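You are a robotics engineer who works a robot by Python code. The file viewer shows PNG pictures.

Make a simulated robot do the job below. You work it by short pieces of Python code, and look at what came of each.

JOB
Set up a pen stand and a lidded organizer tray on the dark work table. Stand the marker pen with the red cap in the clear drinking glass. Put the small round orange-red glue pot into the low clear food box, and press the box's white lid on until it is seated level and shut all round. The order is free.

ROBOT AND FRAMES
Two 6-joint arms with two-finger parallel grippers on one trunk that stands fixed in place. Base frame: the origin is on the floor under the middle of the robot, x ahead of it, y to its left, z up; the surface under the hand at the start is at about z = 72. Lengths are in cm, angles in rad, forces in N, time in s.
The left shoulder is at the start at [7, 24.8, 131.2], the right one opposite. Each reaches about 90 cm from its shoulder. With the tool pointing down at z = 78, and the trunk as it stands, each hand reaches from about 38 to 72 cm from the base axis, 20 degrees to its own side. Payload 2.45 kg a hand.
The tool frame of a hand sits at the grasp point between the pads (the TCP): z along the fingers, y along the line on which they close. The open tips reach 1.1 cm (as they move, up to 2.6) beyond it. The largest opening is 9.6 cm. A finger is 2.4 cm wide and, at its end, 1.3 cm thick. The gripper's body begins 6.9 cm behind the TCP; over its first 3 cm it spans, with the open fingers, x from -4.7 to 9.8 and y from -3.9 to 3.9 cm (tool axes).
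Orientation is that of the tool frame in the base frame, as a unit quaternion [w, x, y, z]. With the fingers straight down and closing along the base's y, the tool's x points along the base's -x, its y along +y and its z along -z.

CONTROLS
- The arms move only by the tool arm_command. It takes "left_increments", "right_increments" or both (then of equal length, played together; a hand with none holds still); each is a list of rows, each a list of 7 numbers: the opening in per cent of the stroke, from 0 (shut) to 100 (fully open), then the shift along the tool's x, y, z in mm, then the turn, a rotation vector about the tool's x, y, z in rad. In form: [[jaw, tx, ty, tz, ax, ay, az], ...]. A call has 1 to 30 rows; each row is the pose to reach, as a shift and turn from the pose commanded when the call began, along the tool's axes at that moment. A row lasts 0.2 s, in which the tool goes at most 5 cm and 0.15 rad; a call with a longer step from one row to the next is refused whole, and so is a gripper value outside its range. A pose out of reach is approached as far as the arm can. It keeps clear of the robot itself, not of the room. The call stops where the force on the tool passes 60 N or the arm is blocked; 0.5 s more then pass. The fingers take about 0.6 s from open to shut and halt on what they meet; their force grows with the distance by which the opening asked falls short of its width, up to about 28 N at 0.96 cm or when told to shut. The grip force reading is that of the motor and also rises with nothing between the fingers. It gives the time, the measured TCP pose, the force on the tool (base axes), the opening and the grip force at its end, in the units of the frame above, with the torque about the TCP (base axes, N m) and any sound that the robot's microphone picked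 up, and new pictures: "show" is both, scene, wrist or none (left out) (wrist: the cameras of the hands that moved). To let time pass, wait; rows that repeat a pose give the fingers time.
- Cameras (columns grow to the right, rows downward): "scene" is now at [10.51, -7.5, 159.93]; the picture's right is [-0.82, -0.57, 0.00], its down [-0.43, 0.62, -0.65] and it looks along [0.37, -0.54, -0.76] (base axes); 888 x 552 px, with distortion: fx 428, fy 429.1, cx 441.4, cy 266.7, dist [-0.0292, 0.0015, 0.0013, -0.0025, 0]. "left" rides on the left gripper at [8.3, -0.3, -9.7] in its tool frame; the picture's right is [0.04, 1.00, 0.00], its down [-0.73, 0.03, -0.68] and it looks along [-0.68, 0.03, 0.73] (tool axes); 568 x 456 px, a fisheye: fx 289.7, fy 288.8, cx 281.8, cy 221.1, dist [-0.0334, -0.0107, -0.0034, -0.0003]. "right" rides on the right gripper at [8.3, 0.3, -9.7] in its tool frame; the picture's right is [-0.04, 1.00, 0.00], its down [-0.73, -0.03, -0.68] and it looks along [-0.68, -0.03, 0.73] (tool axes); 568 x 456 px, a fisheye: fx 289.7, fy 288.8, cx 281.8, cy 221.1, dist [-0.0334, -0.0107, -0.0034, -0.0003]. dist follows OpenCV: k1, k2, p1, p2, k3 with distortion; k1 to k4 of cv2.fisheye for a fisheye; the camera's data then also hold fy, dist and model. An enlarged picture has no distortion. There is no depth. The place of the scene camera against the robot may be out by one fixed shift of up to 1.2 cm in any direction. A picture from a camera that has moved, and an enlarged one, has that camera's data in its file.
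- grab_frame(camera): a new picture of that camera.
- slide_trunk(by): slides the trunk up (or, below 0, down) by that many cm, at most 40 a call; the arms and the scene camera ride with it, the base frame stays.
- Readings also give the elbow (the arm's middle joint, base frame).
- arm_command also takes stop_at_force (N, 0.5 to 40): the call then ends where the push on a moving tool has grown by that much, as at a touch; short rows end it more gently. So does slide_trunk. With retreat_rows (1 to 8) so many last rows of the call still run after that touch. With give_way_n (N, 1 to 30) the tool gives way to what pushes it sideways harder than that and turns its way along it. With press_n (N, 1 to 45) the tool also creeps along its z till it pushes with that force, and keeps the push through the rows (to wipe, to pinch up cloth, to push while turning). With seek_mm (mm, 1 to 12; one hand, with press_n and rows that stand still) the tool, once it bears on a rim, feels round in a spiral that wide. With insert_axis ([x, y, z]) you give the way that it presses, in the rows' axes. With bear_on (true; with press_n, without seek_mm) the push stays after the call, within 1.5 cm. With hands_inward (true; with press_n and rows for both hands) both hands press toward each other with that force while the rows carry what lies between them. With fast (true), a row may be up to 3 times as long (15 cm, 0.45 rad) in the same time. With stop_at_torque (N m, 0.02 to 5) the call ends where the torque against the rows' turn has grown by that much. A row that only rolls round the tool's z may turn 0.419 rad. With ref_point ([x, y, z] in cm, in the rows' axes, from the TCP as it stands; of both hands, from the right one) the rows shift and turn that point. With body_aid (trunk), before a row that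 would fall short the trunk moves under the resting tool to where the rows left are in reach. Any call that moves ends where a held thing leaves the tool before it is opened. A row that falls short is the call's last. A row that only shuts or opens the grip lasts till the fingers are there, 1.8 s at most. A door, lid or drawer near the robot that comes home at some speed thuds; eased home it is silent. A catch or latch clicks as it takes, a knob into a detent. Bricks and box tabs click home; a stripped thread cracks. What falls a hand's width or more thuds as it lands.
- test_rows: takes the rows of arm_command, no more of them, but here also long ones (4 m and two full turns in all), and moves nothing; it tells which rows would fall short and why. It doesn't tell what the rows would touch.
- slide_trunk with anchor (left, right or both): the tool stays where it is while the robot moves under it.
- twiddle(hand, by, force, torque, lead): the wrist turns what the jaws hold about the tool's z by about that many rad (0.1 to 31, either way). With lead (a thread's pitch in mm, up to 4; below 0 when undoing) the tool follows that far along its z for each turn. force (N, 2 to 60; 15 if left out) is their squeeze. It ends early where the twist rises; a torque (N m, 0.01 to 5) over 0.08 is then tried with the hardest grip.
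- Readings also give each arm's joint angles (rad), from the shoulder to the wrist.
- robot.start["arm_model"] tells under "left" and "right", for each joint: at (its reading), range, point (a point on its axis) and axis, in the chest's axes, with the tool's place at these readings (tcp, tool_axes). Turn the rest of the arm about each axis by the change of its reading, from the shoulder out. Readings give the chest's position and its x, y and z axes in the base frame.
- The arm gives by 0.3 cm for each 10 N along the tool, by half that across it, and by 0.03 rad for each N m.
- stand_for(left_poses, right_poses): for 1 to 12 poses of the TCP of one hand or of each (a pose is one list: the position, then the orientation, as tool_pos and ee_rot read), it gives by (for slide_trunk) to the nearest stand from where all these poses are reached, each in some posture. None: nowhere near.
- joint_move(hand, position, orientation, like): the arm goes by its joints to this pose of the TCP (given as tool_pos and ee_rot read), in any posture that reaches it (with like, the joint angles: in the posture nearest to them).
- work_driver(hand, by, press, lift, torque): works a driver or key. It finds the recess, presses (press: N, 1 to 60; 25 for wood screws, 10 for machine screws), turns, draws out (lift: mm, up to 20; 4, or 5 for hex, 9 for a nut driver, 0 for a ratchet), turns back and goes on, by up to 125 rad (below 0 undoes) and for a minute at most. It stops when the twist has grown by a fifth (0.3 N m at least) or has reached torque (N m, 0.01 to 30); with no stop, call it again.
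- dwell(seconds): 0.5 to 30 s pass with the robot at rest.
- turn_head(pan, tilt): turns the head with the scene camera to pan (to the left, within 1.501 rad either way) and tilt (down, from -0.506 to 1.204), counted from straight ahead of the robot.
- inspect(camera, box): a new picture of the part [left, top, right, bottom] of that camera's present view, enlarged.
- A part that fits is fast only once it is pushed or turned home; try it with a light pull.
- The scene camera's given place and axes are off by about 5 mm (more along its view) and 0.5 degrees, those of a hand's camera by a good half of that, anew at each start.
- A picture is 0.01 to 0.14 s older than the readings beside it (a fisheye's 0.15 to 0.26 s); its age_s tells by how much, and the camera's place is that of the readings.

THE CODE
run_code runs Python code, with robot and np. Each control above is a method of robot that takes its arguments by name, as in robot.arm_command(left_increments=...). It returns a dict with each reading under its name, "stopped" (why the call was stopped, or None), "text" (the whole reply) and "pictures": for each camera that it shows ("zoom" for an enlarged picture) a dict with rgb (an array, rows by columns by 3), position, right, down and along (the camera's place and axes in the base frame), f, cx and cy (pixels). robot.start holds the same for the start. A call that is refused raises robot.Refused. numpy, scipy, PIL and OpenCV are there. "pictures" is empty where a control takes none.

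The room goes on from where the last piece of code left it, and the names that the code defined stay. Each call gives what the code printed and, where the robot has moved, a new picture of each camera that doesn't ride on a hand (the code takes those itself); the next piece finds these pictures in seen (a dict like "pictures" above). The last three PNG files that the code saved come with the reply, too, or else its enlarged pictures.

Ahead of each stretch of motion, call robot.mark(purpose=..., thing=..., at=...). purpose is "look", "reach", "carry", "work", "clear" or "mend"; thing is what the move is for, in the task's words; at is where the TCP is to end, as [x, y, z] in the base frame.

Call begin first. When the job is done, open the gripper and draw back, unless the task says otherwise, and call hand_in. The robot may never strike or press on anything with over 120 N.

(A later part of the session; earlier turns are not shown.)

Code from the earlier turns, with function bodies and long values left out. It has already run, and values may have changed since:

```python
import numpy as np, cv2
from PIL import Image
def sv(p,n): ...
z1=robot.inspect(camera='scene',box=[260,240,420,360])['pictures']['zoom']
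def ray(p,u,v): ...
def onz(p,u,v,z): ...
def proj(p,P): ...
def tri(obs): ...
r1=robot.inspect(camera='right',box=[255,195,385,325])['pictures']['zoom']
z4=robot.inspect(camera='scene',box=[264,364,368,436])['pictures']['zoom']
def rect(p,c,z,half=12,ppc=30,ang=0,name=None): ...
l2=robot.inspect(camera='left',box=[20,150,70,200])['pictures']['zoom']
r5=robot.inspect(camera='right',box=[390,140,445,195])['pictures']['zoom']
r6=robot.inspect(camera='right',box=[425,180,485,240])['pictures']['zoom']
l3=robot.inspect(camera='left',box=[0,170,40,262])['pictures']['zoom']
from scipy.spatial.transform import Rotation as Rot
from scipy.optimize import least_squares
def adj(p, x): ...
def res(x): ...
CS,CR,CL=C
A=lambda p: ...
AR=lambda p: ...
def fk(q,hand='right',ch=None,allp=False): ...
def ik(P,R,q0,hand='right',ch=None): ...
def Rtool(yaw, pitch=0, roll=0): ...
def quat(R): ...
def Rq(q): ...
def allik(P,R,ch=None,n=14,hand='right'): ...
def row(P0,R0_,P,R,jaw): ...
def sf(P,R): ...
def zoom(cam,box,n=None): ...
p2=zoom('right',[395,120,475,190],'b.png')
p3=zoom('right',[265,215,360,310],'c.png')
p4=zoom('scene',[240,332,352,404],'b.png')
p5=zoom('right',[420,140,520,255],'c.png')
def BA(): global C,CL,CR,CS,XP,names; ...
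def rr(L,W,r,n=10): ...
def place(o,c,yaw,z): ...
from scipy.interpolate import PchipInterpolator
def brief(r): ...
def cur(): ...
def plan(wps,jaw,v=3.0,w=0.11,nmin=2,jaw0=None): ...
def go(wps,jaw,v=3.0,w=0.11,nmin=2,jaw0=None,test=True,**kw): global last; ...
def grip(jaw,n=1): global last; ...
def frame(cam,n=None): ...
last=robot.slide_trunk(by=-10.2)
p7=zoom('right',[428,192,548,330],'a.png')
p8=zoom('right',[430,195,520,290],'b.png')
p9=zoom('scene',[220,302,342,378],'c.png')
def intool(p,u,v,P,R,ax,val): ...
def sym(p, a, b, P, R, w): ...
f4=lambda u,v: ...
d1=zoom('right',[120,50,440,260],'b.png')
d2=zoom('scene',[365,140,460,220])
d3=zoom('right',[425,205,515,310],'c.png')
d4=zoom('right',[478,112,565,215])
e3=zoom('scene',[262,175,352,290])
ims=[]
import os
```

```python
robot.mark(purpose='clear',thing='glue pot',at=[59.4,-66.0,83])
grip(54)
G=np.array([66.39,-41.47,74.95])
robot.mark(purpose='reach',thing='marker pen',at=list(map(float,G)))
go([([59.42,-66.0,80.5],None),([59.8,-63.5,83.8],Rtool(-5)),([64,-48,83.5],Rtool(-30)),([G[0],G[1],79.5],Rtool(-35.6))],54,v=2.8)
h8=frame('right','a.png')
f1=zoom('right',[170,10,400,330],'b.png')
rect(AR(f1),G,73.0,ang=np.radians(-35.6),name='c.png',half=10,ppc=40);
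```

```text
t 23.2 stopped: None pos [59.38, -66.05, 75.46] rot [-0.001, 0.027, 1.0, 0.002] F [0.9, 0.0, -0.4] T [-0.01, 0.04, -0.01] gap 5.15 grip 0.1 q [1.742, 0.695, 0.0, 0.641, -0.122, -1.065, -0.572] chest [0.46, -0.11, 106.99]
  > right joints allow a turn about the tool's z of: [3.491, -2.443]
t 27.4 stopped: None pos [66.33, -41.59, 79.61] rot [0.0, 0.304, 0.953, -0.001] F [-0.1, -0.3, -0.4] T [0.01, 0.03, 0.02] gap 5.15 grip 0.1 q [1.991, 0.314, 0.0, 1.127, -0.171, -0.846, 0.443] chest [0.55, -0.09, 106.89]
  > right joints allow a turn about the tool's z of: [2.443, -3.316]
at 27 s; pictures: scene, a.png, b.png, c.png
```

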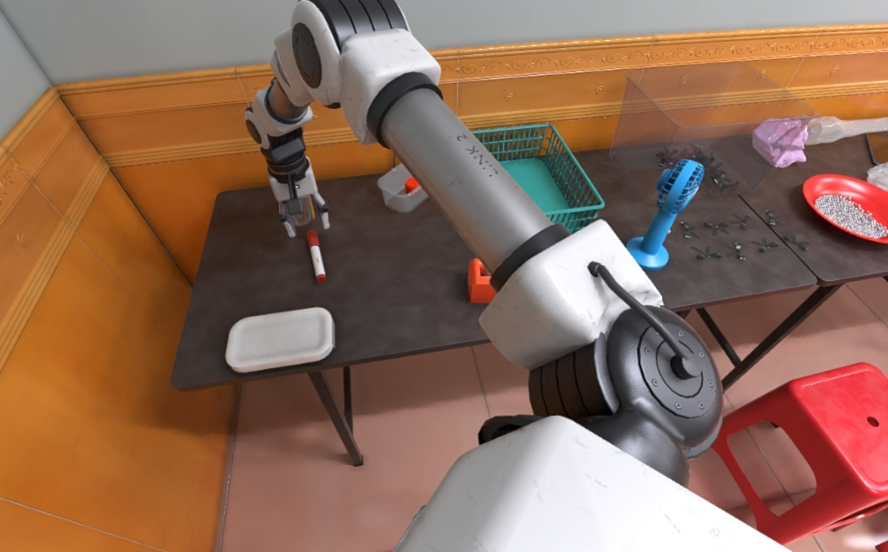

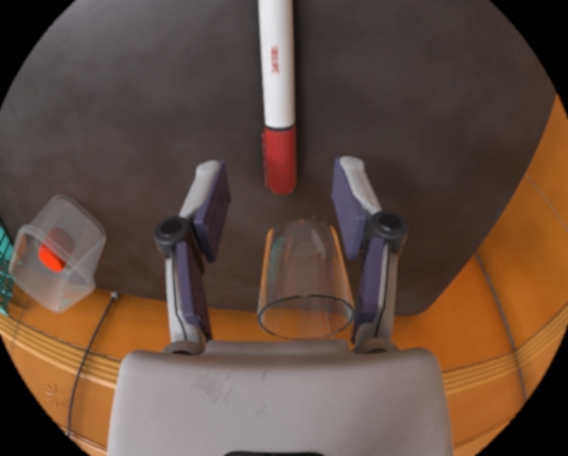

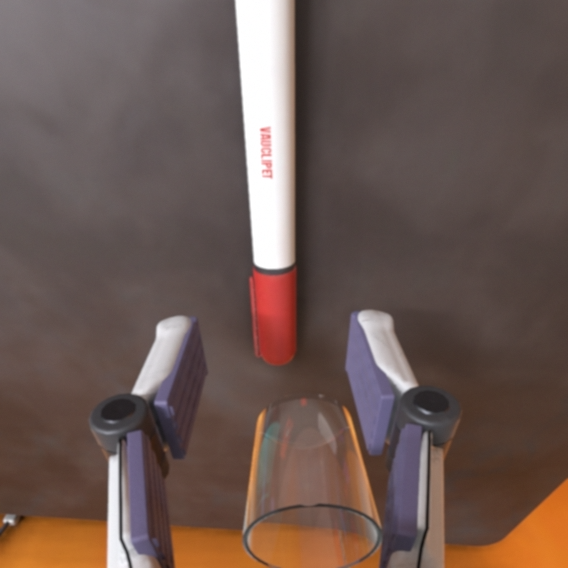

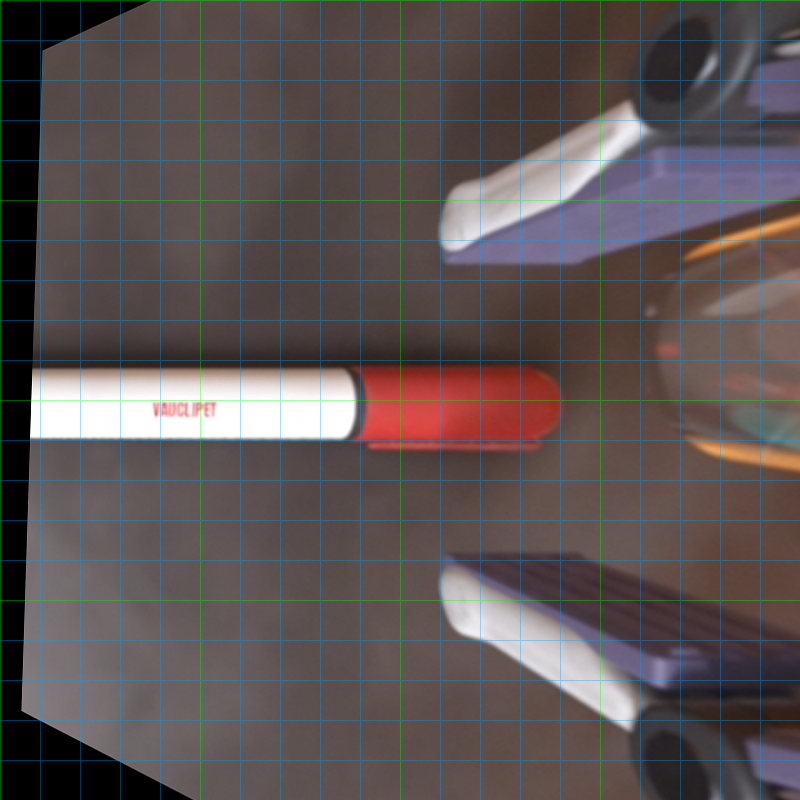

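```python
f2=zoom('right',[20,190,112,315])
f3=zoom('right',[250,210,365,345])
go([([66.33,-41.55,75.05],Rtool(-35.6))],45,v=1.3,jaw0=54)
f4=zoom('right',[250,270,375,350])
grip(0)
h9=frame('right','a.png')
chn=np.array(last['chest position']);qn=np.array(last['right_joint angles'])
qa,e=ik(np.array([65.5,-41,84]),Rtool(-35.6),qn,ch=chn);print(qa,e)
for yaw in (-12,-17,-22):
    qb,e=ik(np.array([73.75,-45.4,93]),Rtool(yaw,80),[2,.3,0,1.6,0,1,0],ch=chn);print(yaw,qb,e)
qb,e=ik(np.array([73.75,-45.4,93]),Rtool(-20,80),[2,.3,0,1.6,0,1,0],ch=chn)
for t in np.linspace(0,1,9):
    P,R=fk(qa+(qb-qa)*t,ch=chn);print(P,'butt',P+R@[10.3,0,2],'cap',P+R@[-3.5,0,2],'cam',P+R@[10,0,-8.5])
```

```text
t 28.8 stopped: None pos [66.57, -41.53, 74.95] rot [-0.002, 0.308, 0.951, -0.001] F [0.3, -0.2, 0.3] T [0.02, 0.03, 0.0] gap 4.39 grip 0.1 q [1.888, 0.305, 0.0, 1.07, -0.131, -0.808, 0.426] chest [0.57, -0.1, 106.89]
  > right joints allow a turn about the tool's z of: [2.443, -3.316]
t 29.5 stopped: None pos [66.59, -41.48, 74.95] rot [-0.003, 0.308, 0.951, -0.001] F [-0.5, 0.1, 0.8] T [-0.02, -0.03, 0.02] gap 1.98 grip 27.9 q [1.887, 0.305, 0.0, 1.066, -0.129, -0.81, 0.426] chest [0.55, -0.09, 106.89]
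  > right joints allow a turn about the tool's z of: [2.443, -3.316]
[ 2.09  0.32  0.    1.18 -0.2  -0.89  0.47] 8.53342723171984e-12
-12 [ 2.15  0.46  0.    1.69 -0.16  0.94 -0.18] 7.004359177290989e-14
-17 [ 2.15  0.41  0.    1.69 -0.02  0.97 -0.22] 3.51466101322148e-14
-22 [ 2.14  0.36  0.    1.69  0.13  0.99 -0.25] 9.98016533315798e-15
[ 65.5 -41.   84. ] butt [ 57.12 -35.    82.  ] cap [ 68.35 -43.04  82.  ] cam [ 57.37 -35.18  92.5 ]
[ 68.12 -40.69  83.09] butt [ 59.88 -35.23  79.57] cap [ 71.41 -42.53  81.65] cam [ 58.23 -35.46  89.94]
[ 70.51 -40.6   82.9 ] butt [ 62.78 -35.64  77.82] cap [ 74.09 -42.28  82.12] cam [ 59.3  -35.79  87.73]
[ 72.55 -40.77  83.38] butt [ 65.68 -36.34  76.81] cap [ 76.26 -42.34  83.32] cam [ 60.5  -36.25  85.95]
[ 74.1  -41.25  84.46] butt [ 68.4  -37.4   76.54] cap [ 77.8  -42.72  85.13] cam [ 61.72 -36.9   84.64]
[ 75.07 -42.02  86.06] butt [ 70.75 -38.87  77.03] cap [ 78.6  -43.39  87.44] cam [ 62.84 -37.78  83.85]
[ 75.37 -43.03  88.08] butt [ 72.57 -40.75  78.22] cap [ 78.61 -44.28  90.12] cam [ 63.73 -38.94  83.6 ]
[ 74.94 -44.19  90.42] butt [ 73.67 -42.98  80.08] cap [ 77.79 -45.29  93.04] cam [ 64.24 -40.34  83.86]
[ 73.75 -45.4   93.  ] butt [ 73.92 -45.46  82.51] cap [ 76.17 -46.28  96.1 ] cam [ 64.25 -41.94  84.63]
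at 30 s; pictures: scene, a.png
```

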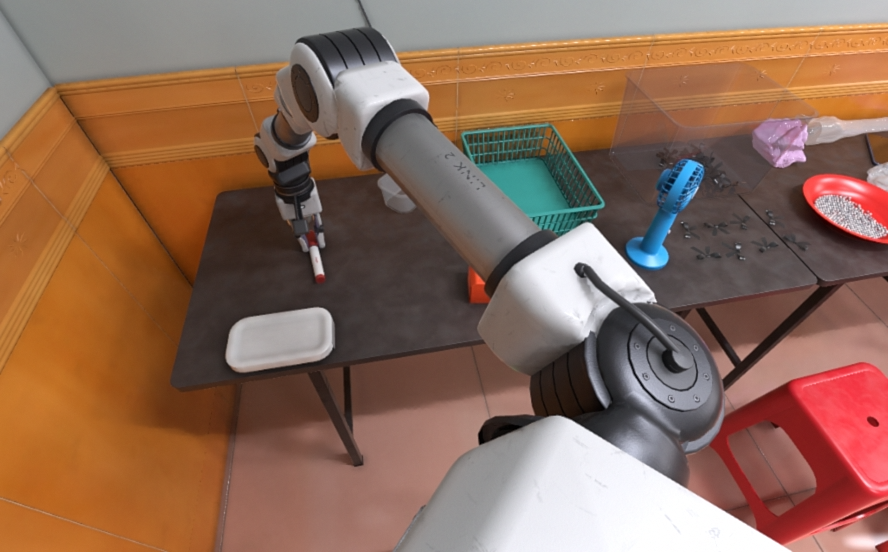

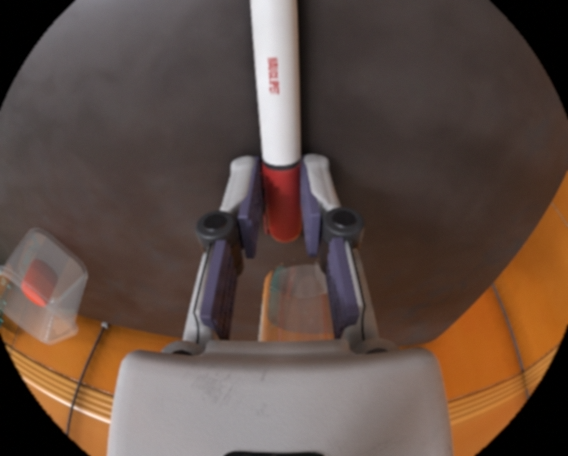

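```python
def jplan(qs,jaw,n,ch):
    # rows along a smooth joint path; the model's error at the present pose is taken out
    P0,R0_=cur();Pm,Rm=fk(qs[0],ch=ch);dP=P0-Pm;dR=Rot.from_matrix(Rm).as_matrix().T@R0_
    qs=np.array(qs);d=[]
    for a,b in zip(qs[:-1],qs[1:]):
        (Pa,Ra),(Pb,Rb)=fk(a,ch=ch),fk(b,ch=ch);d.append(max(np.linalg.norm(Pb-Pa)/2.0,Rot.from_matrix(Ra.T@Rb).magnitude()/.1))
    T=np.r_[0,np.cumsum(d)];f=PchipInterpolator(T,qs)
    u=np.arange(1,n+1)/n;u=0.5*u+0.5*(1-np.cos(np.pi*u))/2
    rows=[];ps=[]
    for t in u*T[-1]:
        P,R=fk(f(t),ch=ch);R=Rot.from_matrix(R).as_matrix()@dR;rows.append(row(P0,R0_,P+dP,R,jaw));ps.append((P+dP,R,f(t)))
    return rows,ps
dP=cur()[0]-fk(qn,ch=chn)[0];print(dP)
qa,e=ik(np.array([65.8,-41.0,81])-dP,Rtool(-35.6),qn,ch=chn)
qm,e=ik(np.array([67,-41.5,89.5])-dP,Rtool(-27,25),qa,ch=chn);qm[4]=-0.1
qb,e=ik(np.array([73.75,-45.4,93])-dP,Rtool(-19,80),[2,.3,0,1.6,0,1,0],ch=chn)
qm[6]=0.25
rows,ps=jplan([qn,qa,qm,qb],0,24,chn)
for P,R,q in ps[1::2]: print(P,'butt',P+R@[10.4,0,2],'cap',P+R@[-3.5,0,2],q)
print(robot.test_rows(right_increments=rows)['text'])
```

```text
[ 0.27 -0.14 -0.31]
[ 66.39 -41.61  76.94] butt [ 57.97 -35.47  75.03] cap [ 69.18 -43.69  74.91] [ 1.93  0.31  0.    1.09 -0.16 -0.84  0.45]
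[ 66.07 -41.41  79.39] butt [ 57.62 -35.33  77.47] cap [ 68.88 -43.48  77.37] [ 1.99  0.31  0.    1.13 -0.18 -0.85  0.46]
[ 65.61 -40.38  82.44] butt [ 57.09 -34.42  80.43] cap [ 68.5  -42.35  80.45] [ 2.08  0.31  0.    1.22 -0.18 -0.84  0.45]
[ 65.47 -37.91  86.25] butt [ 56.83 -32.52  83.34] cap [ 68.74 -39.58  84.59] [ 2.22  0.31  0.    1.39 -0.15 -0.68  0.38]
[ 66.11 -35.9   88.86] butt [ 57.76 -31.18  84.37] cap [ 69.77 -37.27  87.84] [ 2.32  0.31  0.    1.55 -0.11 -0.45  0.27]
[ 68.3  -35.96  89.21] butt [ 60.71 -31.71  83.17] cap [ 72.12 -37.23  88.89] [ 2.32  0.32  0.    1.6  -0.07 -0.23  0.18]
[ 70.55 -36.76  90.08] butt [ 64.16 -32.99  82.52] cap [ 74.37 -37.97  90.53] [ 2.32  0.33  0.    1.64 -0.05 -0.    0.09]
[ 72.45 -38.2   91.22] butt [ 67.56 -35.03  82.37] cap [ 76.1  -39.39  92.44] [ 2.3   0.34  0.    1.67 -0.02  0.23  0.  ]
[ 73.7  -40.09  92.23] butt [ 70.41 -37.65  82.47] cap [ 77.07 -41.24  94.13] [ 2.27  0.35  0.    1.69  0.    0.46 -0.07]
[ 74.23 -42.12  92.88] butt [ 72.39 -40.52  82.57] cap [ 77.26 -43.19  95.31] [ 2.24  0.37  0.    1.7   0.02  0.67 -0.14]
[ 74.16 -43.96  93.09] butt [ 73.45 -43.24  82.55] cap [ 76.87 -44.92  95.91] [ 2.19  0.38  0.    1.7   0.03  0.85 -0.19]
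[ 73.75 -45.4   93.  ] butt [ 73.83 -45.45  82.41] cap [ 76.2  -46.25  96.08] [ 2.16  0.39  0.    1.7   0.04  0.99 -0.23]
every row is in reach
at 30 s; pictures: scene
```

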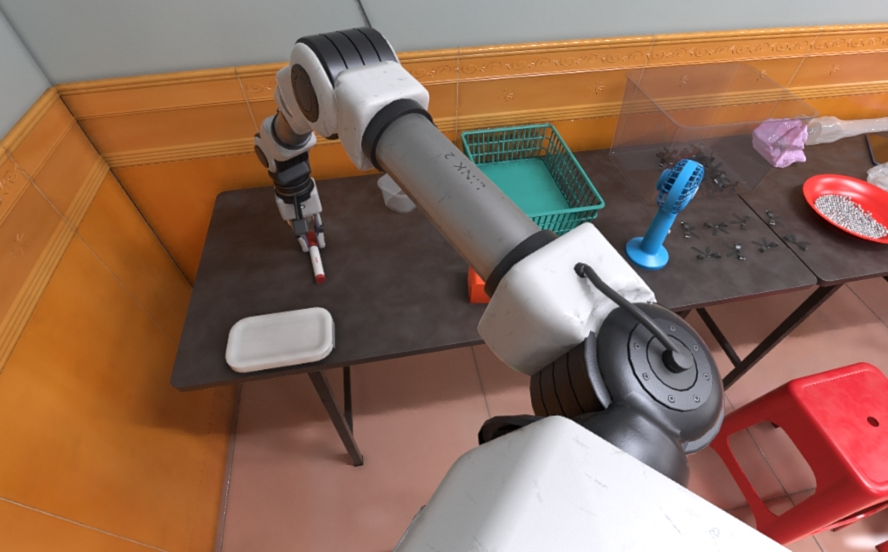

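```python
qm[1]=0.39;qm[4]=-0.17;qm[6]=0.22
qb,e=ik(np.array([73.75,-45.45,93])-dP,Rtool(-16,80),[2,.3,0,1.6,0,1,0],ch=chn)
rows,ps=jplan([qn,qa,qm,qb],0,25,chn)
for P,R,q in ps[2::3]: print(P,'butt',P+R@[10.4,0,2],q)
t=robot.test_rows(right_increments=rows)['text'];print(t)
assert 'every row' in t and min((P+R@[10.4,0,2])[2] for P,R,q in ps[10:])>81.5
robot.mark(purpose='carry',thing='marker pen',at=[73.75,-45.45,83.7])
last=robot.arm_command(right_increments=rows);brief(last)
h10=frame('right','a.png');g1=zoom('scene',[220,90,380,240],'b.png')
```

```text
[ 66.36 -41.49  77.83] butt [ 57.93 -35.37  75.91] [ 1.95  0.31  0.    1.1  -0.16 -0.85  0.46]
[ 65.64 -40.79  81.83] butt [ 57.15 -34.78  79.86] [ 2.06  0.32  0.    1.2  -0.18 -0.85  0.46]
[ 64.95 -39.16  87.04] butt [ 56.31 -34.17  83.49] [ 2.27  0.37  0.    1.47 -0.18 -0.59  0.31]
[ 67.33 -38.92  88.43] butt [ 59.54 -34.97  82.43] [ 2.32  0.4   0.    1.6  -0.16 -0.25  0.15]
[ 70.55 -39.9   89.87] butt [ 64.56 -36.84  81.69] [ 2.31  0.41  0.    1.65 -0.14  0.08  0.03]
[ 72.9  -41.54  91.68] butt [ 69.15 -39.42  82.  ] [ 2.28  0.42  0.    1.68 -0.11  0.41 -0.08]
[ 73.91 -43.44  92.82] butt [ 72.22 -42.32  82.43] [ 2.23  0.42  0.    1.7  -0.08  0.69 -0.16]
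[ 73.88 -45.05  93.06] butt [ 73.63 -44.84  82.47] [ 2.18  0.42  0.    1.7  -0.05  0.91 -0.21]
every row is in reach
t 35.0 stopped: None pos [73.42, -45.47, 93.12] rot [0.637, 0.107, 0.758, -0.09] F [-0.3, 0.4, -0.5] T [0.02, 0.0, 0.0] gap 1.98 grip 27.7 q [2.166, 0.426, 0.0, 1.717, -0.042, 0.983, -0.22] chest [0.53, -0.11, 106.89]
  > right joints allow a turn about the tool's z of: [3.142, -2.793]
at 35 s; pictures: scene, a.png, b.png
```

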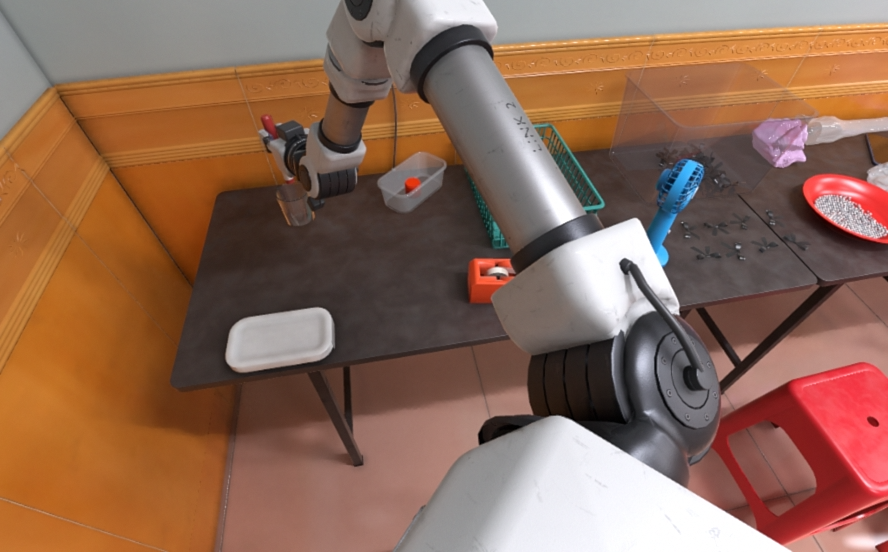

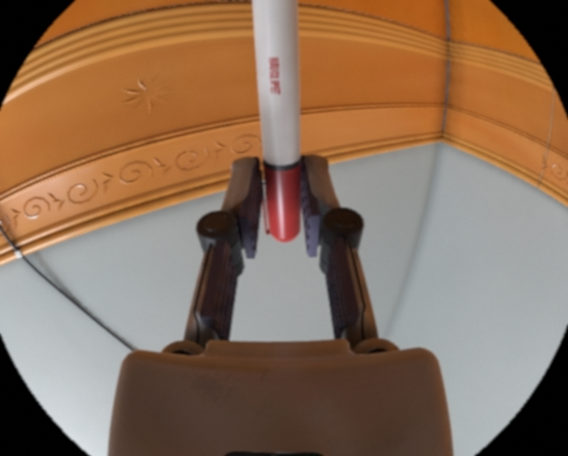

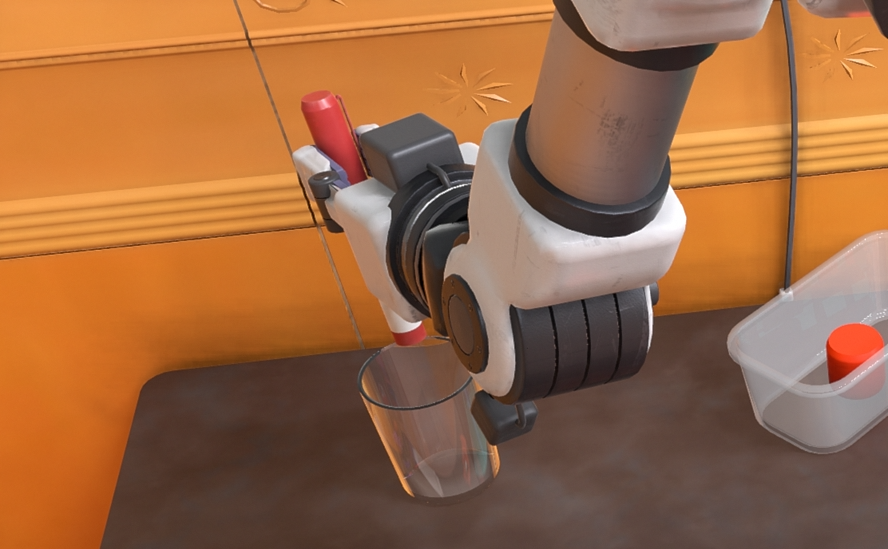

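```python
P,R=cur();bt=np.array([10.5,0,1.9]);B=P+R@bt;print('butt',B,proj(A(g1),B),onz(A(g1),410,336,B[2]))
g2=zoom('scene',[368,145,456,218])
assert np.linalg.norm(onz(A(g1),410,336,B[2])-B)<0.8
dv=np.array([np.cos(np.radians(-16)),np.sin(np.radians(-16)),0]);Gc=np.array([74.6,-45.65,0])
def penpose(off,z,pitch):
    R=Rtool(-16,pitch);return (Gc+off*dv+[0,0,z]-R@bt,R)
go([penpose(-0.7,78.5,78),penpose(-0.9,74.0,74)],0,v=1.6)
go([penpose(-0.9,72.3,74)],0,v=0.25,stop_at_force=2.5)
P,R=cur();print('butt',P+R@bt)
g3=zoom('scene',[230,130,380,260],'a.png');h11=frame('right','b.png')
```

```text
butt [ 73.48 -45.49  82.45] [[417.43 345.67]] [ 74.47 -45.85  82.45]
Traceback (most recent call last):
  File "code37", line 4, in <module>
    assert np.linalg.norm(onz(A(g1),410,336,B[2])-B)<0.8
           ^^^^^^^^^^^^^^^^^^^^^^^^^^^^^^^^^^^^^^^^^^^^^
AssertionError
at 35 s; pictures: 165_zoom.png
```

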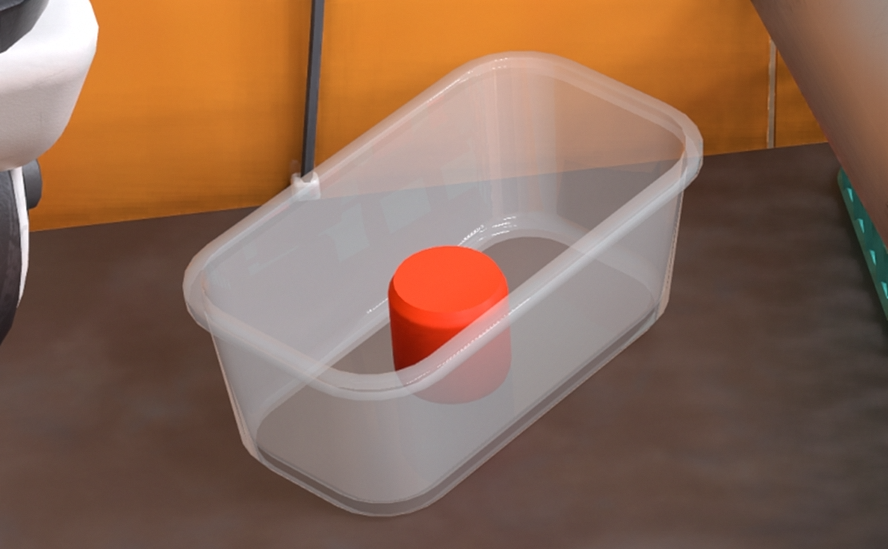

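```python
g4=zoom('scene',[255,105,335,205],'a.png')
P,R=cur()
Pg=np.array([66.59,-41.48,74.95]);Rg=Rq([-0.003,0.308,0.951,-0.001]);print('at grasp',Rg.T@(XP['butt']-Pg))
print('butt',intool(A(g1),410,336,P,R,0,10.45),'cap',intool(A(g1),317,98,P,R,0,-3.3))
for h in (h9,h10):
    a=np.asarray(h['rgb']).astype(float)[...,2]
    for v in (5,40,140):
        l=a[v-3:v+4,235:315].mean(0);t=(l.max()+np.median(np.r_[l[:8],l[-8:]]))/2;w=np.where(l>t)[0];print(v,w[0]+235,w[-1]+235,end=' | ')
    print()
```

```text
at grasp [10.46 -0.21  1.99]
butt [10.45 -0.13  3.19] cap [-3.3   0.03  2.42]
5 251 289 | 40 253 290 | 140 261 294 | 
5 252 289 | 40 255 289 | 140 262 297 |
at 35 s; pictures: a.png
```

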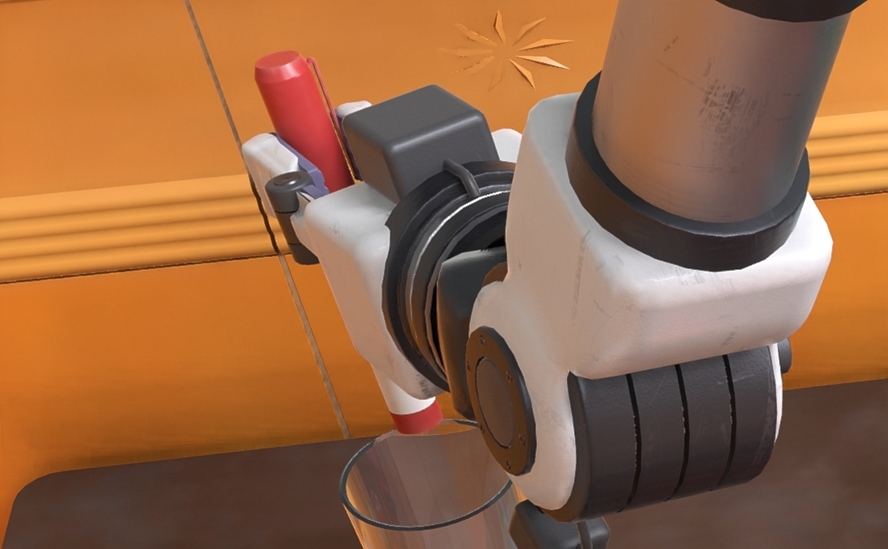

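```python
print('butt',intool(A(g4),418,421,P,R,0,10.45),'cap',intool(A(g4),277,60,P,R,0,-3.4))
bt=np.array([10.45,-0.15,2.5])
dv=np.array([np.cos(np.radians(-16)),np.sin(np.radians(-16)),0]);Gc=np.array([74.6,-45.65,0])
def penpose(off,z,pitch):
    R=Rtool(-16,pitch);return (Gc+off*dv+[0,0,z]-R@bt,R)
go([penpose(-0.5,78.5,78),penpose(-0.7,74.0,74)],0,v=1.6)
go([penpose(-0.7,72.2,74)],0,v=0.25,stop_at_force=2.5)
P,R=cur();print('butt',P+R@bt)
g3=zoom('scene',[230,130,380,260],'a.png');h11=frame('right','b.png')
```

```text
butt [10.45 -0.07  3.06] cap [-3.4   0.08  2.35]
t 36.9 stopped: None pos [74.41, -45.32, 84.6] rot [0.597, 0.11, 0.79, -0.085] F [-0.3, 0.3, -0.7] T [-0.01, -0.01, 0.02] gap 1.98 grip 27.3 q [1.984, 0.382, 0.0, 1.587, -0.033, 0.922, -0.145] chest [0.55, -0.11, 106.89]
  > right joints allow a turn about the tool's z of: [3.142, -2.793]
t 39.4 stopped: stopped in row 9 (right hand): the force on the tool changed by as much as was asked; the commanded pose now lies on the row's line, as far along as the tool got pos [74.47, -45.48, 83.14] rot [0.594, 0.113, 0.792, -0.084] F [0.3, 0.4, 1.7] T [-0.04, 0.01, 0.0] gap 1.98 grip 27.7 q [1.95, 0.377, 0.0, 1.56, -0.04, 0.92, -0.124] chest [0.51, -0.09, 106.89]
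  > right joints allow a turn about the tool's z of: [3.142, -2.793]
  > stopped in row 9 (right hand): the force on the tool changed by as much as was asked; the commanded pose now lies on the row's line, as far along as the tool got
butt [ 73.92 -45.46  72.41]
at 39 s; pictures: scene, a.png, b.png
```

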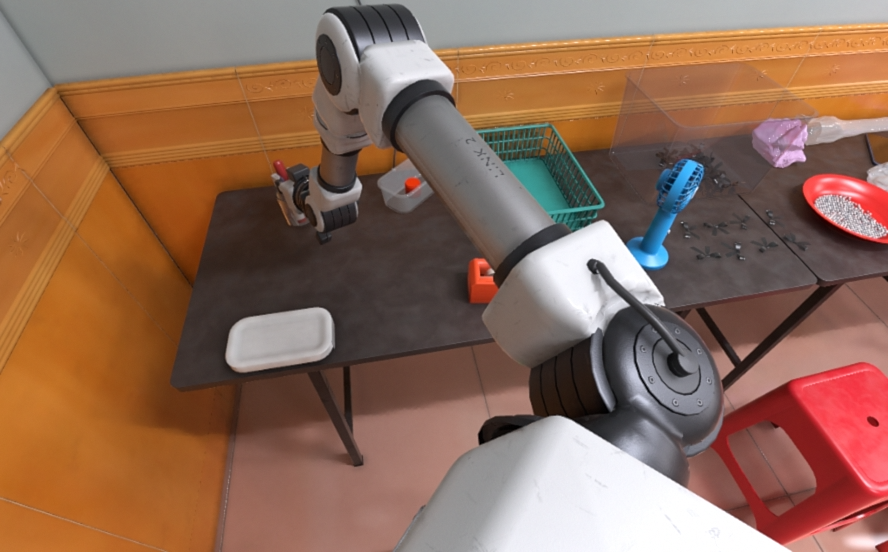

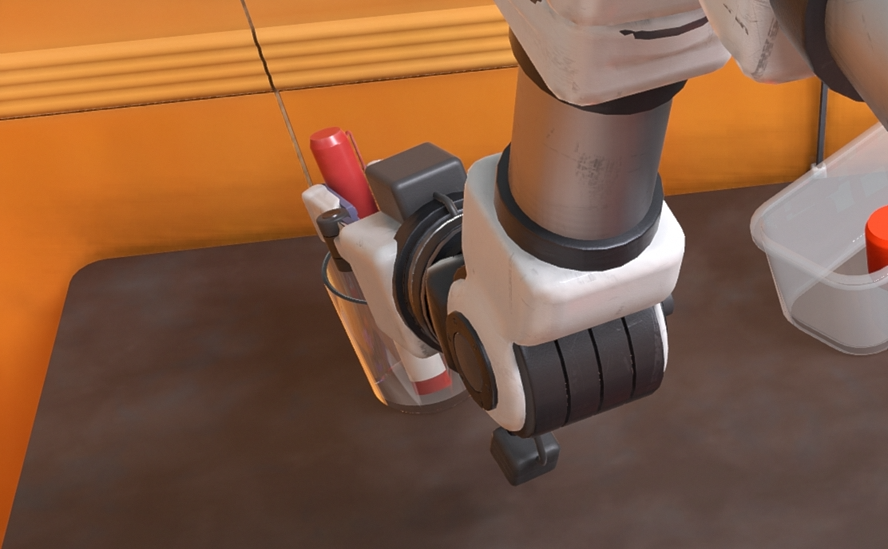

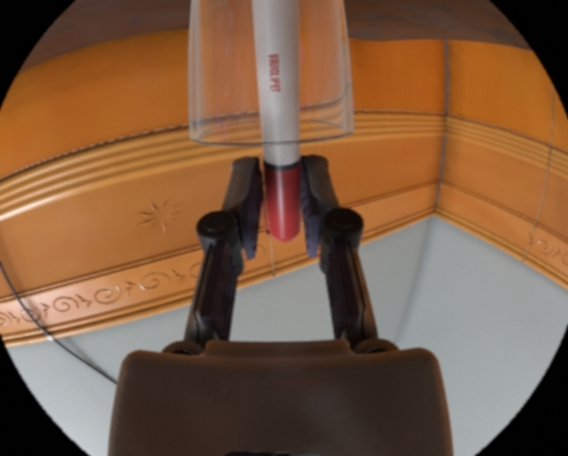

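```python
from scipy.spatial import ConvexHull
def contour(p,th=150):
    im=cv2.GaussianBlur(np.asarray(p['rgb']).astype(np.float32),(0,0),0.7)
    big=cv2.resize(im,None,fx=3,fy=3,interpolation=cv2.INTER_CUBIC)
    m=((big[...,1]>th)&(big[...,2]>th*0.72)).astype(np.uint8)
    cs,_=cv2.findContours(m,cv2.RETR_EXTERNAL,cv2.CHAIN_APPROX_NONE);c=max(cs,key=cv2.contourArea)[:,0,:].astype(float)
    c=(c+.5)/3-.5;h,w=im.shape[:2]
    c=c[(c[:,0]>3)&(c[:,1]>3)&(c[:,0]<w-4)&(c[:,1]<h-4)]
    return c[::12]
def lidpts(x,n=7):
    cx,cy,yaw,L,W,r,z0,z1,ins,dz,tap=x[:11]
    return np.vstack([place(rr(L,W,r,n),(cx,cy),yaw,z0),place(rr(L-2*tap,W-2*tap,r-tap,n),(cx,cy),yaw,z1),place(rr(L-2*ins,W-2*ins,r-ins,n),(cx,cy),yaw,z1+dz)])
def sdist(uv,c):
    E=ConvexHull(uv).equations;return (c@E[:,:2].T+E[:,2]).max(1)
views=[AR(p7),AR(p8),A(p9),A(p4),A(z4),adj(l2,CL),AR(p2),AR(p5),AR(r5),AR(r6)]
x0=np.array([53.87,-22.1,np.radians(45),16.9,9.8,3,73.1,74.6,.4,.3,0])
cons=[]
for k,p in enumerate(views):
    c=contour(p,150 if k!=5 else 85);sc=p['f']/((np.array([54,-22,74])-p['position'])@p['along'])
    c=c[np.abs(sdist(proj(p,lidpts(x0)),c))<0.45*sc]
    for sg in (-1,1):
        tb=np.vstack([place(np.array([[sg*a,b] for a in(8.3,8.85) for b in(-2.6,2.6)]),x0[:2],x0[2],z) for z in (72.1,74.3)])
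        if (sg==-1 and k!=5) or (sg==1 and k==5): c=c[sdist(proj(p,tb),c)>0.15*sc]
    cons.append((c,sc))
def fres(x,n):
    r=[]
    for k,(p,(c,sc)) in enumerate(zip(views,cons)):
        r.append(sdist(proj(p,lidpts(x,n))+x[11+2*k:13+2*k]*sc,c)/sc/0.02)
    r.append(x[11:]/0.03);r.append([(x[8]-.4)/.05]);return np.concatenate(r)
for n in (6,7,8):
    so=least_squares(fres,np.r_[x0,np.zeros(2*len(views))],loss='cauchy',args=(n,),x_scale=0.1,max_nfev=60)
    print(n,so.cost,np.round(so.x[:11],3).tolist(),so.x[11:])
    if n==7: XL=so.x
def over(p,Ps,n=None,closed=True,col=(0,255,0),im=None):
    im=np.ascontiguousarray(np.asarray(p['rgb']).astype(np.uint8)).copy() if im is None else im
    for P in Ps: cv2.polylines(im,[np.round(proj(p,P)*16).astype(np.int32)],closed,col,1,cv2.LINE_AA,4)
    if n: Image.fromarray(im).save(n)
    return im
LP=lidpts(XL).reshape(3,-1,3);over(views[0],LP,'a.png');over(views[2],LP,'b.png');over(views[5],LP,'c.png');
```

```text
6 672.4754285250367 [53.809, -22.172, 0.785, 16.88, 9.66, 2.902, 73.144, 74.642, 0.191, 0.262, -0.038] [-0.15 -0.09 -0.13 -0.09 -0.06 -0.08 -0.05 -0.04 -0.01  0.01 -0.02  0.02
  0.06 -0.01  0.02 -0.03  0.07 -0.02  0.08 -0.  ]
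7 591.5750487777136 [53.814, -22.163, 0.785, 16.866, 9.657, 2.905, 73.133, 74.631, 0.22, 0.279, -0.042] [-0.15 -0.09 -0.14 -0.08 -0.06 -0.09 -0.04 -0.05 -0.01  0.01 -0.04  0.03
  0.06 -0.01  0.02 -0.02  0.07 -0.01  0.08  0.01]
8 633.739377079148 [53.808, -22.168, 0.785, 16.871, 9.66, 2.924, 73.137, 74.63, 0.199, 0.27, -0.041] [-0.15 -0.09 -0.14 -0.08 -0.06 -0.09 -0.05 -0.05 -0.01  0.01 -0.03  0.03
  0.06 -0.    0.02 -0.02  0.06 -0.01  0.08  0.01]
at 39 s; pictures: a.png, b.png, c.png
```

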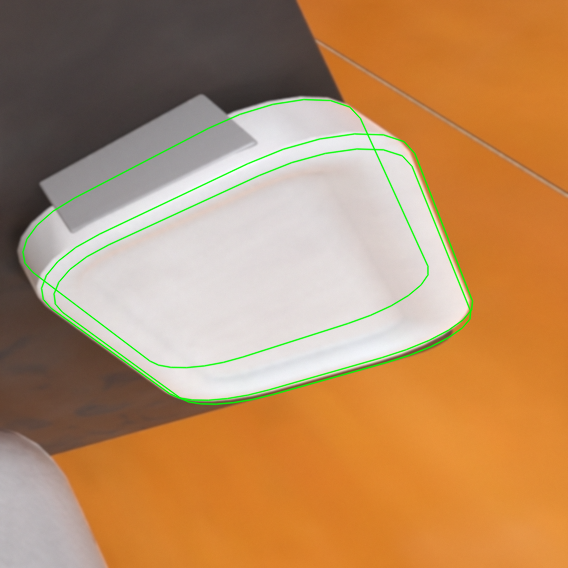

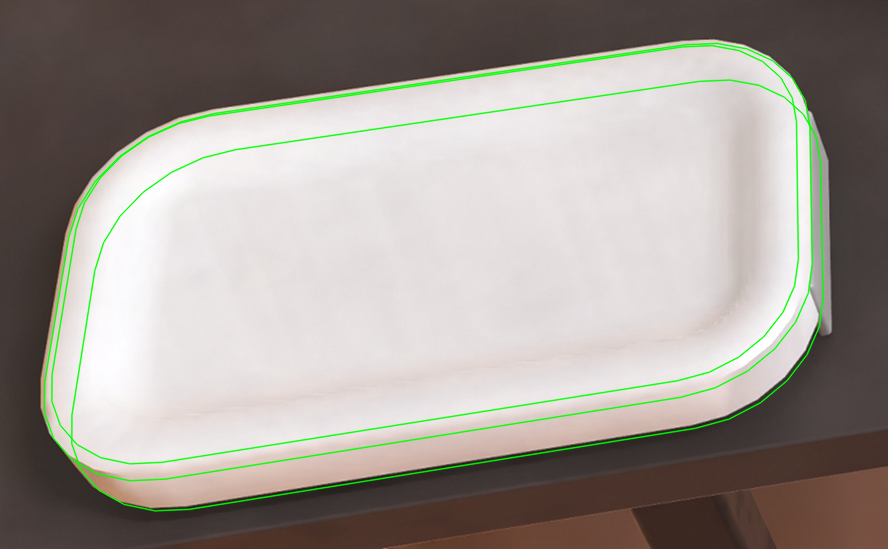

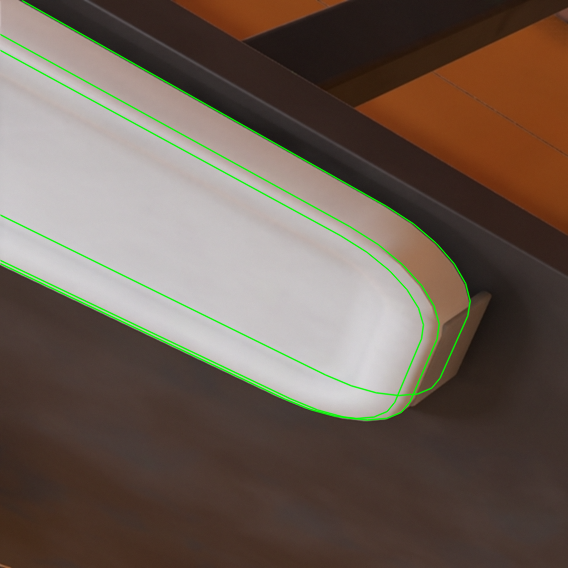

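```python
LC=np.array([53.81,-22.16,0]);ua=np.array([1,1,0])/np.sqrt(2);na=np.array([-1,1,0])/np.sqrt(2)
chn=np.array(last['chest position']);qn=np.array(last['right_joint angles']);dP=cur()[0]-fk(qn,ch=chn)[0];print(dP)
for dz in (0,-5):
    q=[2.2,.1,0,2,-.3,-.2,-.3]
    for sx,z in [(-8.4,80),(-8.4,73.7),(-6.5,73.7),(0,73.7),(-6.5,82)]:
        q,e=ik(LC+sx*ua+[0,0,z]-dP,Rtool(45),q,ch=chn+[0,0,dz]);print(dz,sx,z,q,round(e,2))
    for P,y in [([52,-40,84],-10),([56,-50,84],-60),([59.8,-59.6,84],-93.3),([59.8,-59.6,77.5],-93.3)]:
        q,e=ik(np.array(P)-dP,Rtool(y),q,ch=chn+[0,0,dz]);print(dz,P,q,round(e,2))
P,R=cur()
qa,e=ik(P-5.5*dv+[0,0,2.5]-dP,Rtool(-16,72),qn,ch=chn)
qb,e=ik(LC-8.4*ua+[0,0,79]-dP,Rtool(45),[2.2,.1,0,2,-.3,-.2,-.3],ch=chn)
rows,ps=jplan([qn,qa,qb],100,24,chn)
for P,R,q in ps[1::2]: print(P,'cam',P+R@[10.5,0,-8.5],q)
print(robot.test_rows(right_increments=rows)['text'])
```

```text
[ 0.19 -0.18 -0.47]
0 -8.4 80 [ 2.33  0.12  0.    2.06 -0.32 -0.28 -0.57] 0.0
0 -8.4 73.7 [ 2.16  0.12  0.    2.01 -0.42 -0.16 -0.47] 0.0
0 -6.5 73.7 [ 2.15  0.07  0.    1.96 -0.19 -0.19 -0.65] 0.0
0 0 73.7 [ 2.11 -0.08  0.    1.79  0.13 -0.32 -0.84] 0.0
0 -6.5 82 [ 2.36  0.07  0.    2.02 -0.15 -0.34 -0.7 ] 0.0
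0 [52, -40, 84] [ 2.39  0.48  0.    1.82 -0.63 -0.61  0.38] 0.0
0 [56, -50, 84] [ 2.3   0.62  0.    1.49 -0.58 -0.8   0.98] 0.0
0 [59.8, -59.6, 84] [ 2.1   0.66  0.    1.03 -0.38 -1.01  1.24] 0.0
0 [59.8, -59.6, 77.5] [ 1.96  0.65  0.    0.99 -0.29 -0.91  1.19] 0.0
-5 -8.4 80 [ 2.45  0.13  0.    2.07 -0.26 -0.39 -0.62] 0.0
-5 -8.4 73.7 [ 2.29  0.12  0.    2.05 -0.33 -0.25 -0.55] 0.0
-5 -6.5 73.7 [ 2.28  0.07  0.    2.01 -0.16 -0.28 -0.68] 0.0
-5 0 73.7 [ 2.23 -0.08  0.    1.83  0.13 -0.4  -0.84] 0.0
-5 -6.5 82 [ 2.48  0.07  0.    2.03 -0.13 -0.46 -0.72] 0.0
-5 [52, -40, 84] [ 2.5   0.48  0.    1.82 -0.6  -0.72  0.35] 0.0
-5 [56, -50, 84] [ 2.4   0.62  0.    1.49 -0.58 -0.9   0.99] 0.0
-5 [59.8, -59.6, 84] [ 2.19  0.66  0.    1.02 -0.41 -1.1   1.26] 0.0
-5 [59.8, -59.6, 77.5] [ 2.07  0.66  0.    1.02 -0.36 -0.99  1.23] 0.0
[ 72.47 -45.24  84.09] cam [ 61.78 -42.02  76.48] [ 2.    0.4   0.    1.66 -0.03  0.96 -0.15]
[ 70.   -44.48  85.12] cam [ 59.18 -41.22  77.73] [ 2.07  0.42  0.    1.78 -0.03  1.   -0.19]
[ 68.85 -43.51  86.03] cam [ 57.81 -40.57  78.81] [ 2.11  0.43  0.    1.84 -0.03  1.   -0.23]
[ 68.07 -42.19  86.6 ] cam [ 56.66 -39.85  79.75] [ 2.15  0.42  0.    1.89 -0.04  0.98 -0.28]
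[ 67.17 -40.32  86.65] cam [ 55.21 -38.86  80.54] [ 2.19  0.41  0.    1.93 -0.05  0.92 -0.32]
[ 65.99 -37.87  86.05] cam [ 53.4  -37.67  81.16] [ 2.22  0.39  0.    1.97 -0.08  0.82 -0.37]
[ 64.28 -35.01  84.8 ] cam [ 51.22 -36.46  81.67] [ 2.25  0.36  0.    2.   -0.12  0.67 -0.42]
[ 61.77 -32.16  83.11] cam [ 48.71 -35.49  82.25] [ 2.27  0.32  0.    2.03 -0.16  0.49 -0.46]
[ 58.44 -29.83  81.33] cam [ 46.07 -34.96  83.11] [ 2.29  0.27  0.    2.04 -0.21  0.29 -0.49]
[ 54.62 -28.41  79.91] cam [ 43.65 -34.91  84.37] [ 2.3   0.22  0.    2.05 -0.25  0.09 -0.52]
[ 50.91 -27.95  79.15] cam [ 41.74 -35.17  85.95] [ 2.3   0.17  0.    2.05 -0.3  -0.1  -0.54]
[ 47.87 -28.1   79.  ] cam [ 40.48 -35.49  87.56] [ 2.3   0.12  0.    2.05 -0.33 -0.26 -0.56]
every row is in reach
at 39 s; pictures: scene
```

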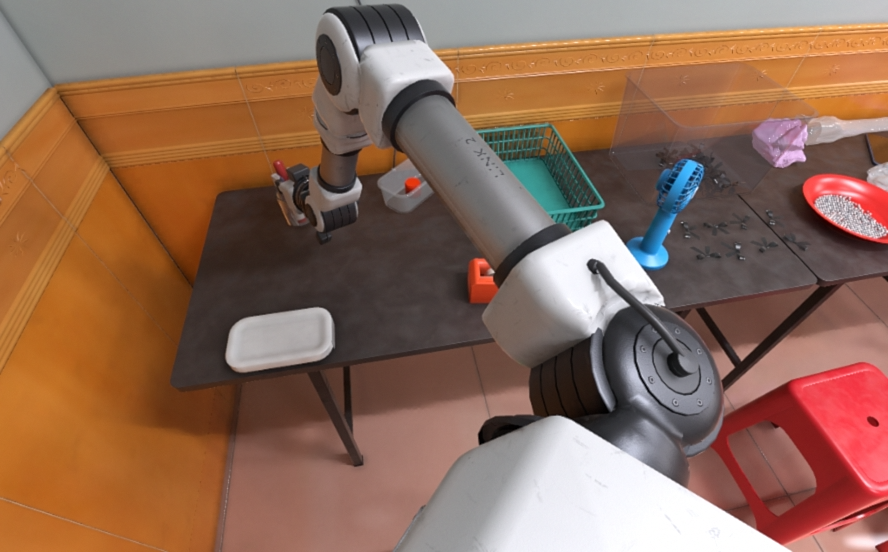

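```python
robot.mark(purpose='clear',thing='marker pen',at=[69.2,-44.0,85.6])
grip(48)
rows,ps=jplan([np.array(last['right_joint angles']),qa,qb],100,24,chn)
for i,r_ in enumerate(rows): r_[0]=float(np.clip(48+(i-4)*6,48,100))
robot.mark(purpose='reach',thing='white lid',at=list(map(float,LC-6.9*ua+[0,0,73.7])))
last=robot.arm_command(right_increments=rows);brief(last)
h12=frame('right','a.png');i1=zoom('right',[150,90,410,330],'b.png');i2=zoom('scene',[245,140,345,240],'c.png')
```

```text
t 39.9 stopped: None pos [74.43, -45.52, 83.09] rot [0.592, 0.114, 0.793, -0.084] F [-0.5, -0.5, -0.1] T [-0.01, -0.03, 0.0] gap 4.55 grip 0.1 q [1.95, 0.379, 0.0, 1.562, -0.042, 0.92, -0.124] chest [0.54, -0.1, 106.89]
  > right joints allow a turn about the tool's z of: [3.142, -2.793]
t 46.0 stopped: None pos [47.92, -28.28, 78.9] rot [-0.001, -0.383, 0.924, -0.004] F [0.5, 0.1, 0.0] T [0.0, -0.03, 0.0] gap 9.56 grip 0.1 q [2.29, 0.12, 0.0, 2.053, -0.372, -0.244, -0.517] chest [0.5, -0.05, 106.89]
  > right joints allow a turn about the tool's z of: [3.491, -2.443]
at 46 s; pictures: scene, a.png, b.png, c.png
```

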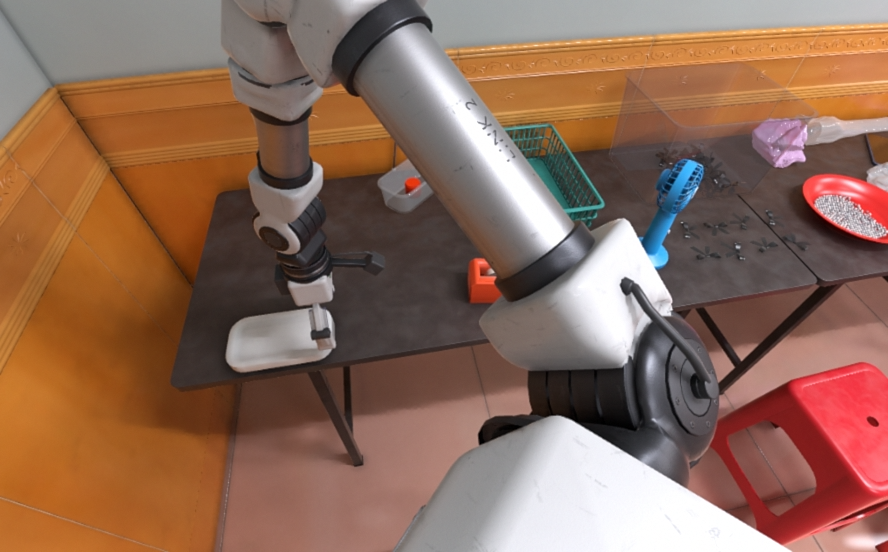

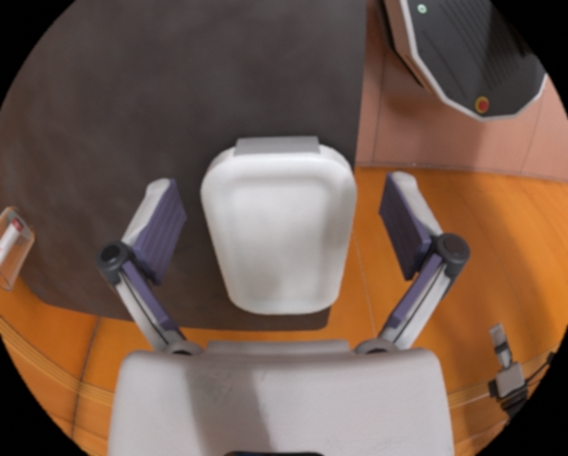

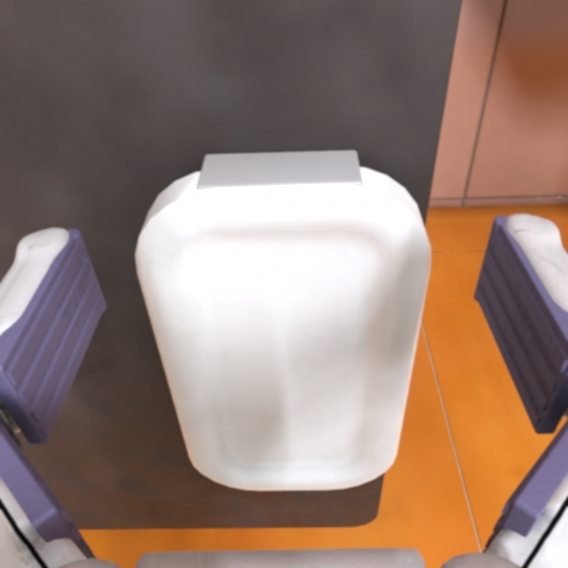

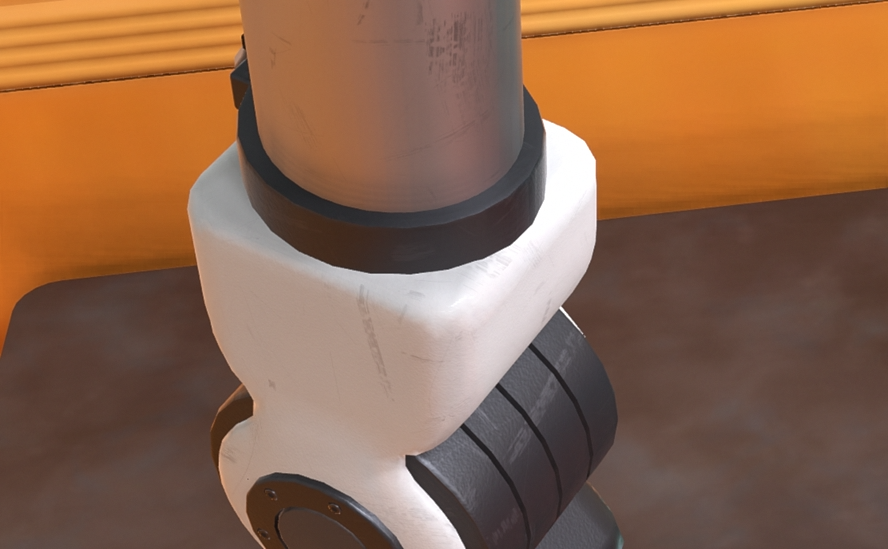

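```python
P,R=cur()
for a,b in [((78,230),(497,217)),((107,307),(474,296)),((47,441),(535,431))]: print(sym(AR(i1),a,b,P,R,9.58))
def fitlid(p,x_init,th=150,excl=None,free=(0,1,2),zfree=True):
    c=contour(p,th);sc=p['f']/14
    c=c[np.abs(sdist(proj(p,lidpts(x_init)),c))<0.5*sc]
    if excl: c=c[~excl(c)]
    def mk(y):
        x=x_init[:11].copy();x[:3]+=y[:3];x[6:8]+=y[3];return x
    so=least_squares(lambda y:np.r_[sdist(proj(p,lidpts(mk(y))),c)/0.5,y[3]/(1 if zfree else .001)],np.zeros(4),loss='cauchy',x_scale=.1)
    return mk(so.x),so.cost/len(c)
for zf in (True,False):
    xl,cst=fitlid(AR(i1),XL,excl=lambda c:(c[:,1]<185)&(c[:,0]>192)&(c[:,0]<366),zfree=zf)
    print(np.round(xl,3).tolist(),cst,'in tool',R.T@(np.array([xl[0],xl[1],xl[7]])-P),np.degrees(xl[2]))
over(AR(i1),lidpts(xl).reshape(3,-1,3),'a.png');
i3=zoom('right',[0,195,50,300],'b.png')
```

```text
(array([ 1.46, -4.52,  0.64]), array([1.46, 5.06, 0.64]))
(array([-1.  , -4.52,  0.73]), array([-0.99,  5.06,  0.75]))
(array([-0.68, -4.53, -3.62]), array([-0.69,  5.05, -3.64]))
[53.675, -22.508, 0.788, 16.866, 9.657, 2.905, 73.04, 74.537, 0.22, 0.279, -0.042] 0.2560411575382356 in tool [-8.17  0.04  4.32] 45.15660692543621
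[53.675, -22.508, 0.788, 16.866, 9.657, 2.905, 73.04, 74.538, 0.22, 0.279, -0.042] 0.27815770883346724 in tool [-8.17  0.04  4.32] 45.15623935217422
at 46 s; pictures: a.png, b.png
```

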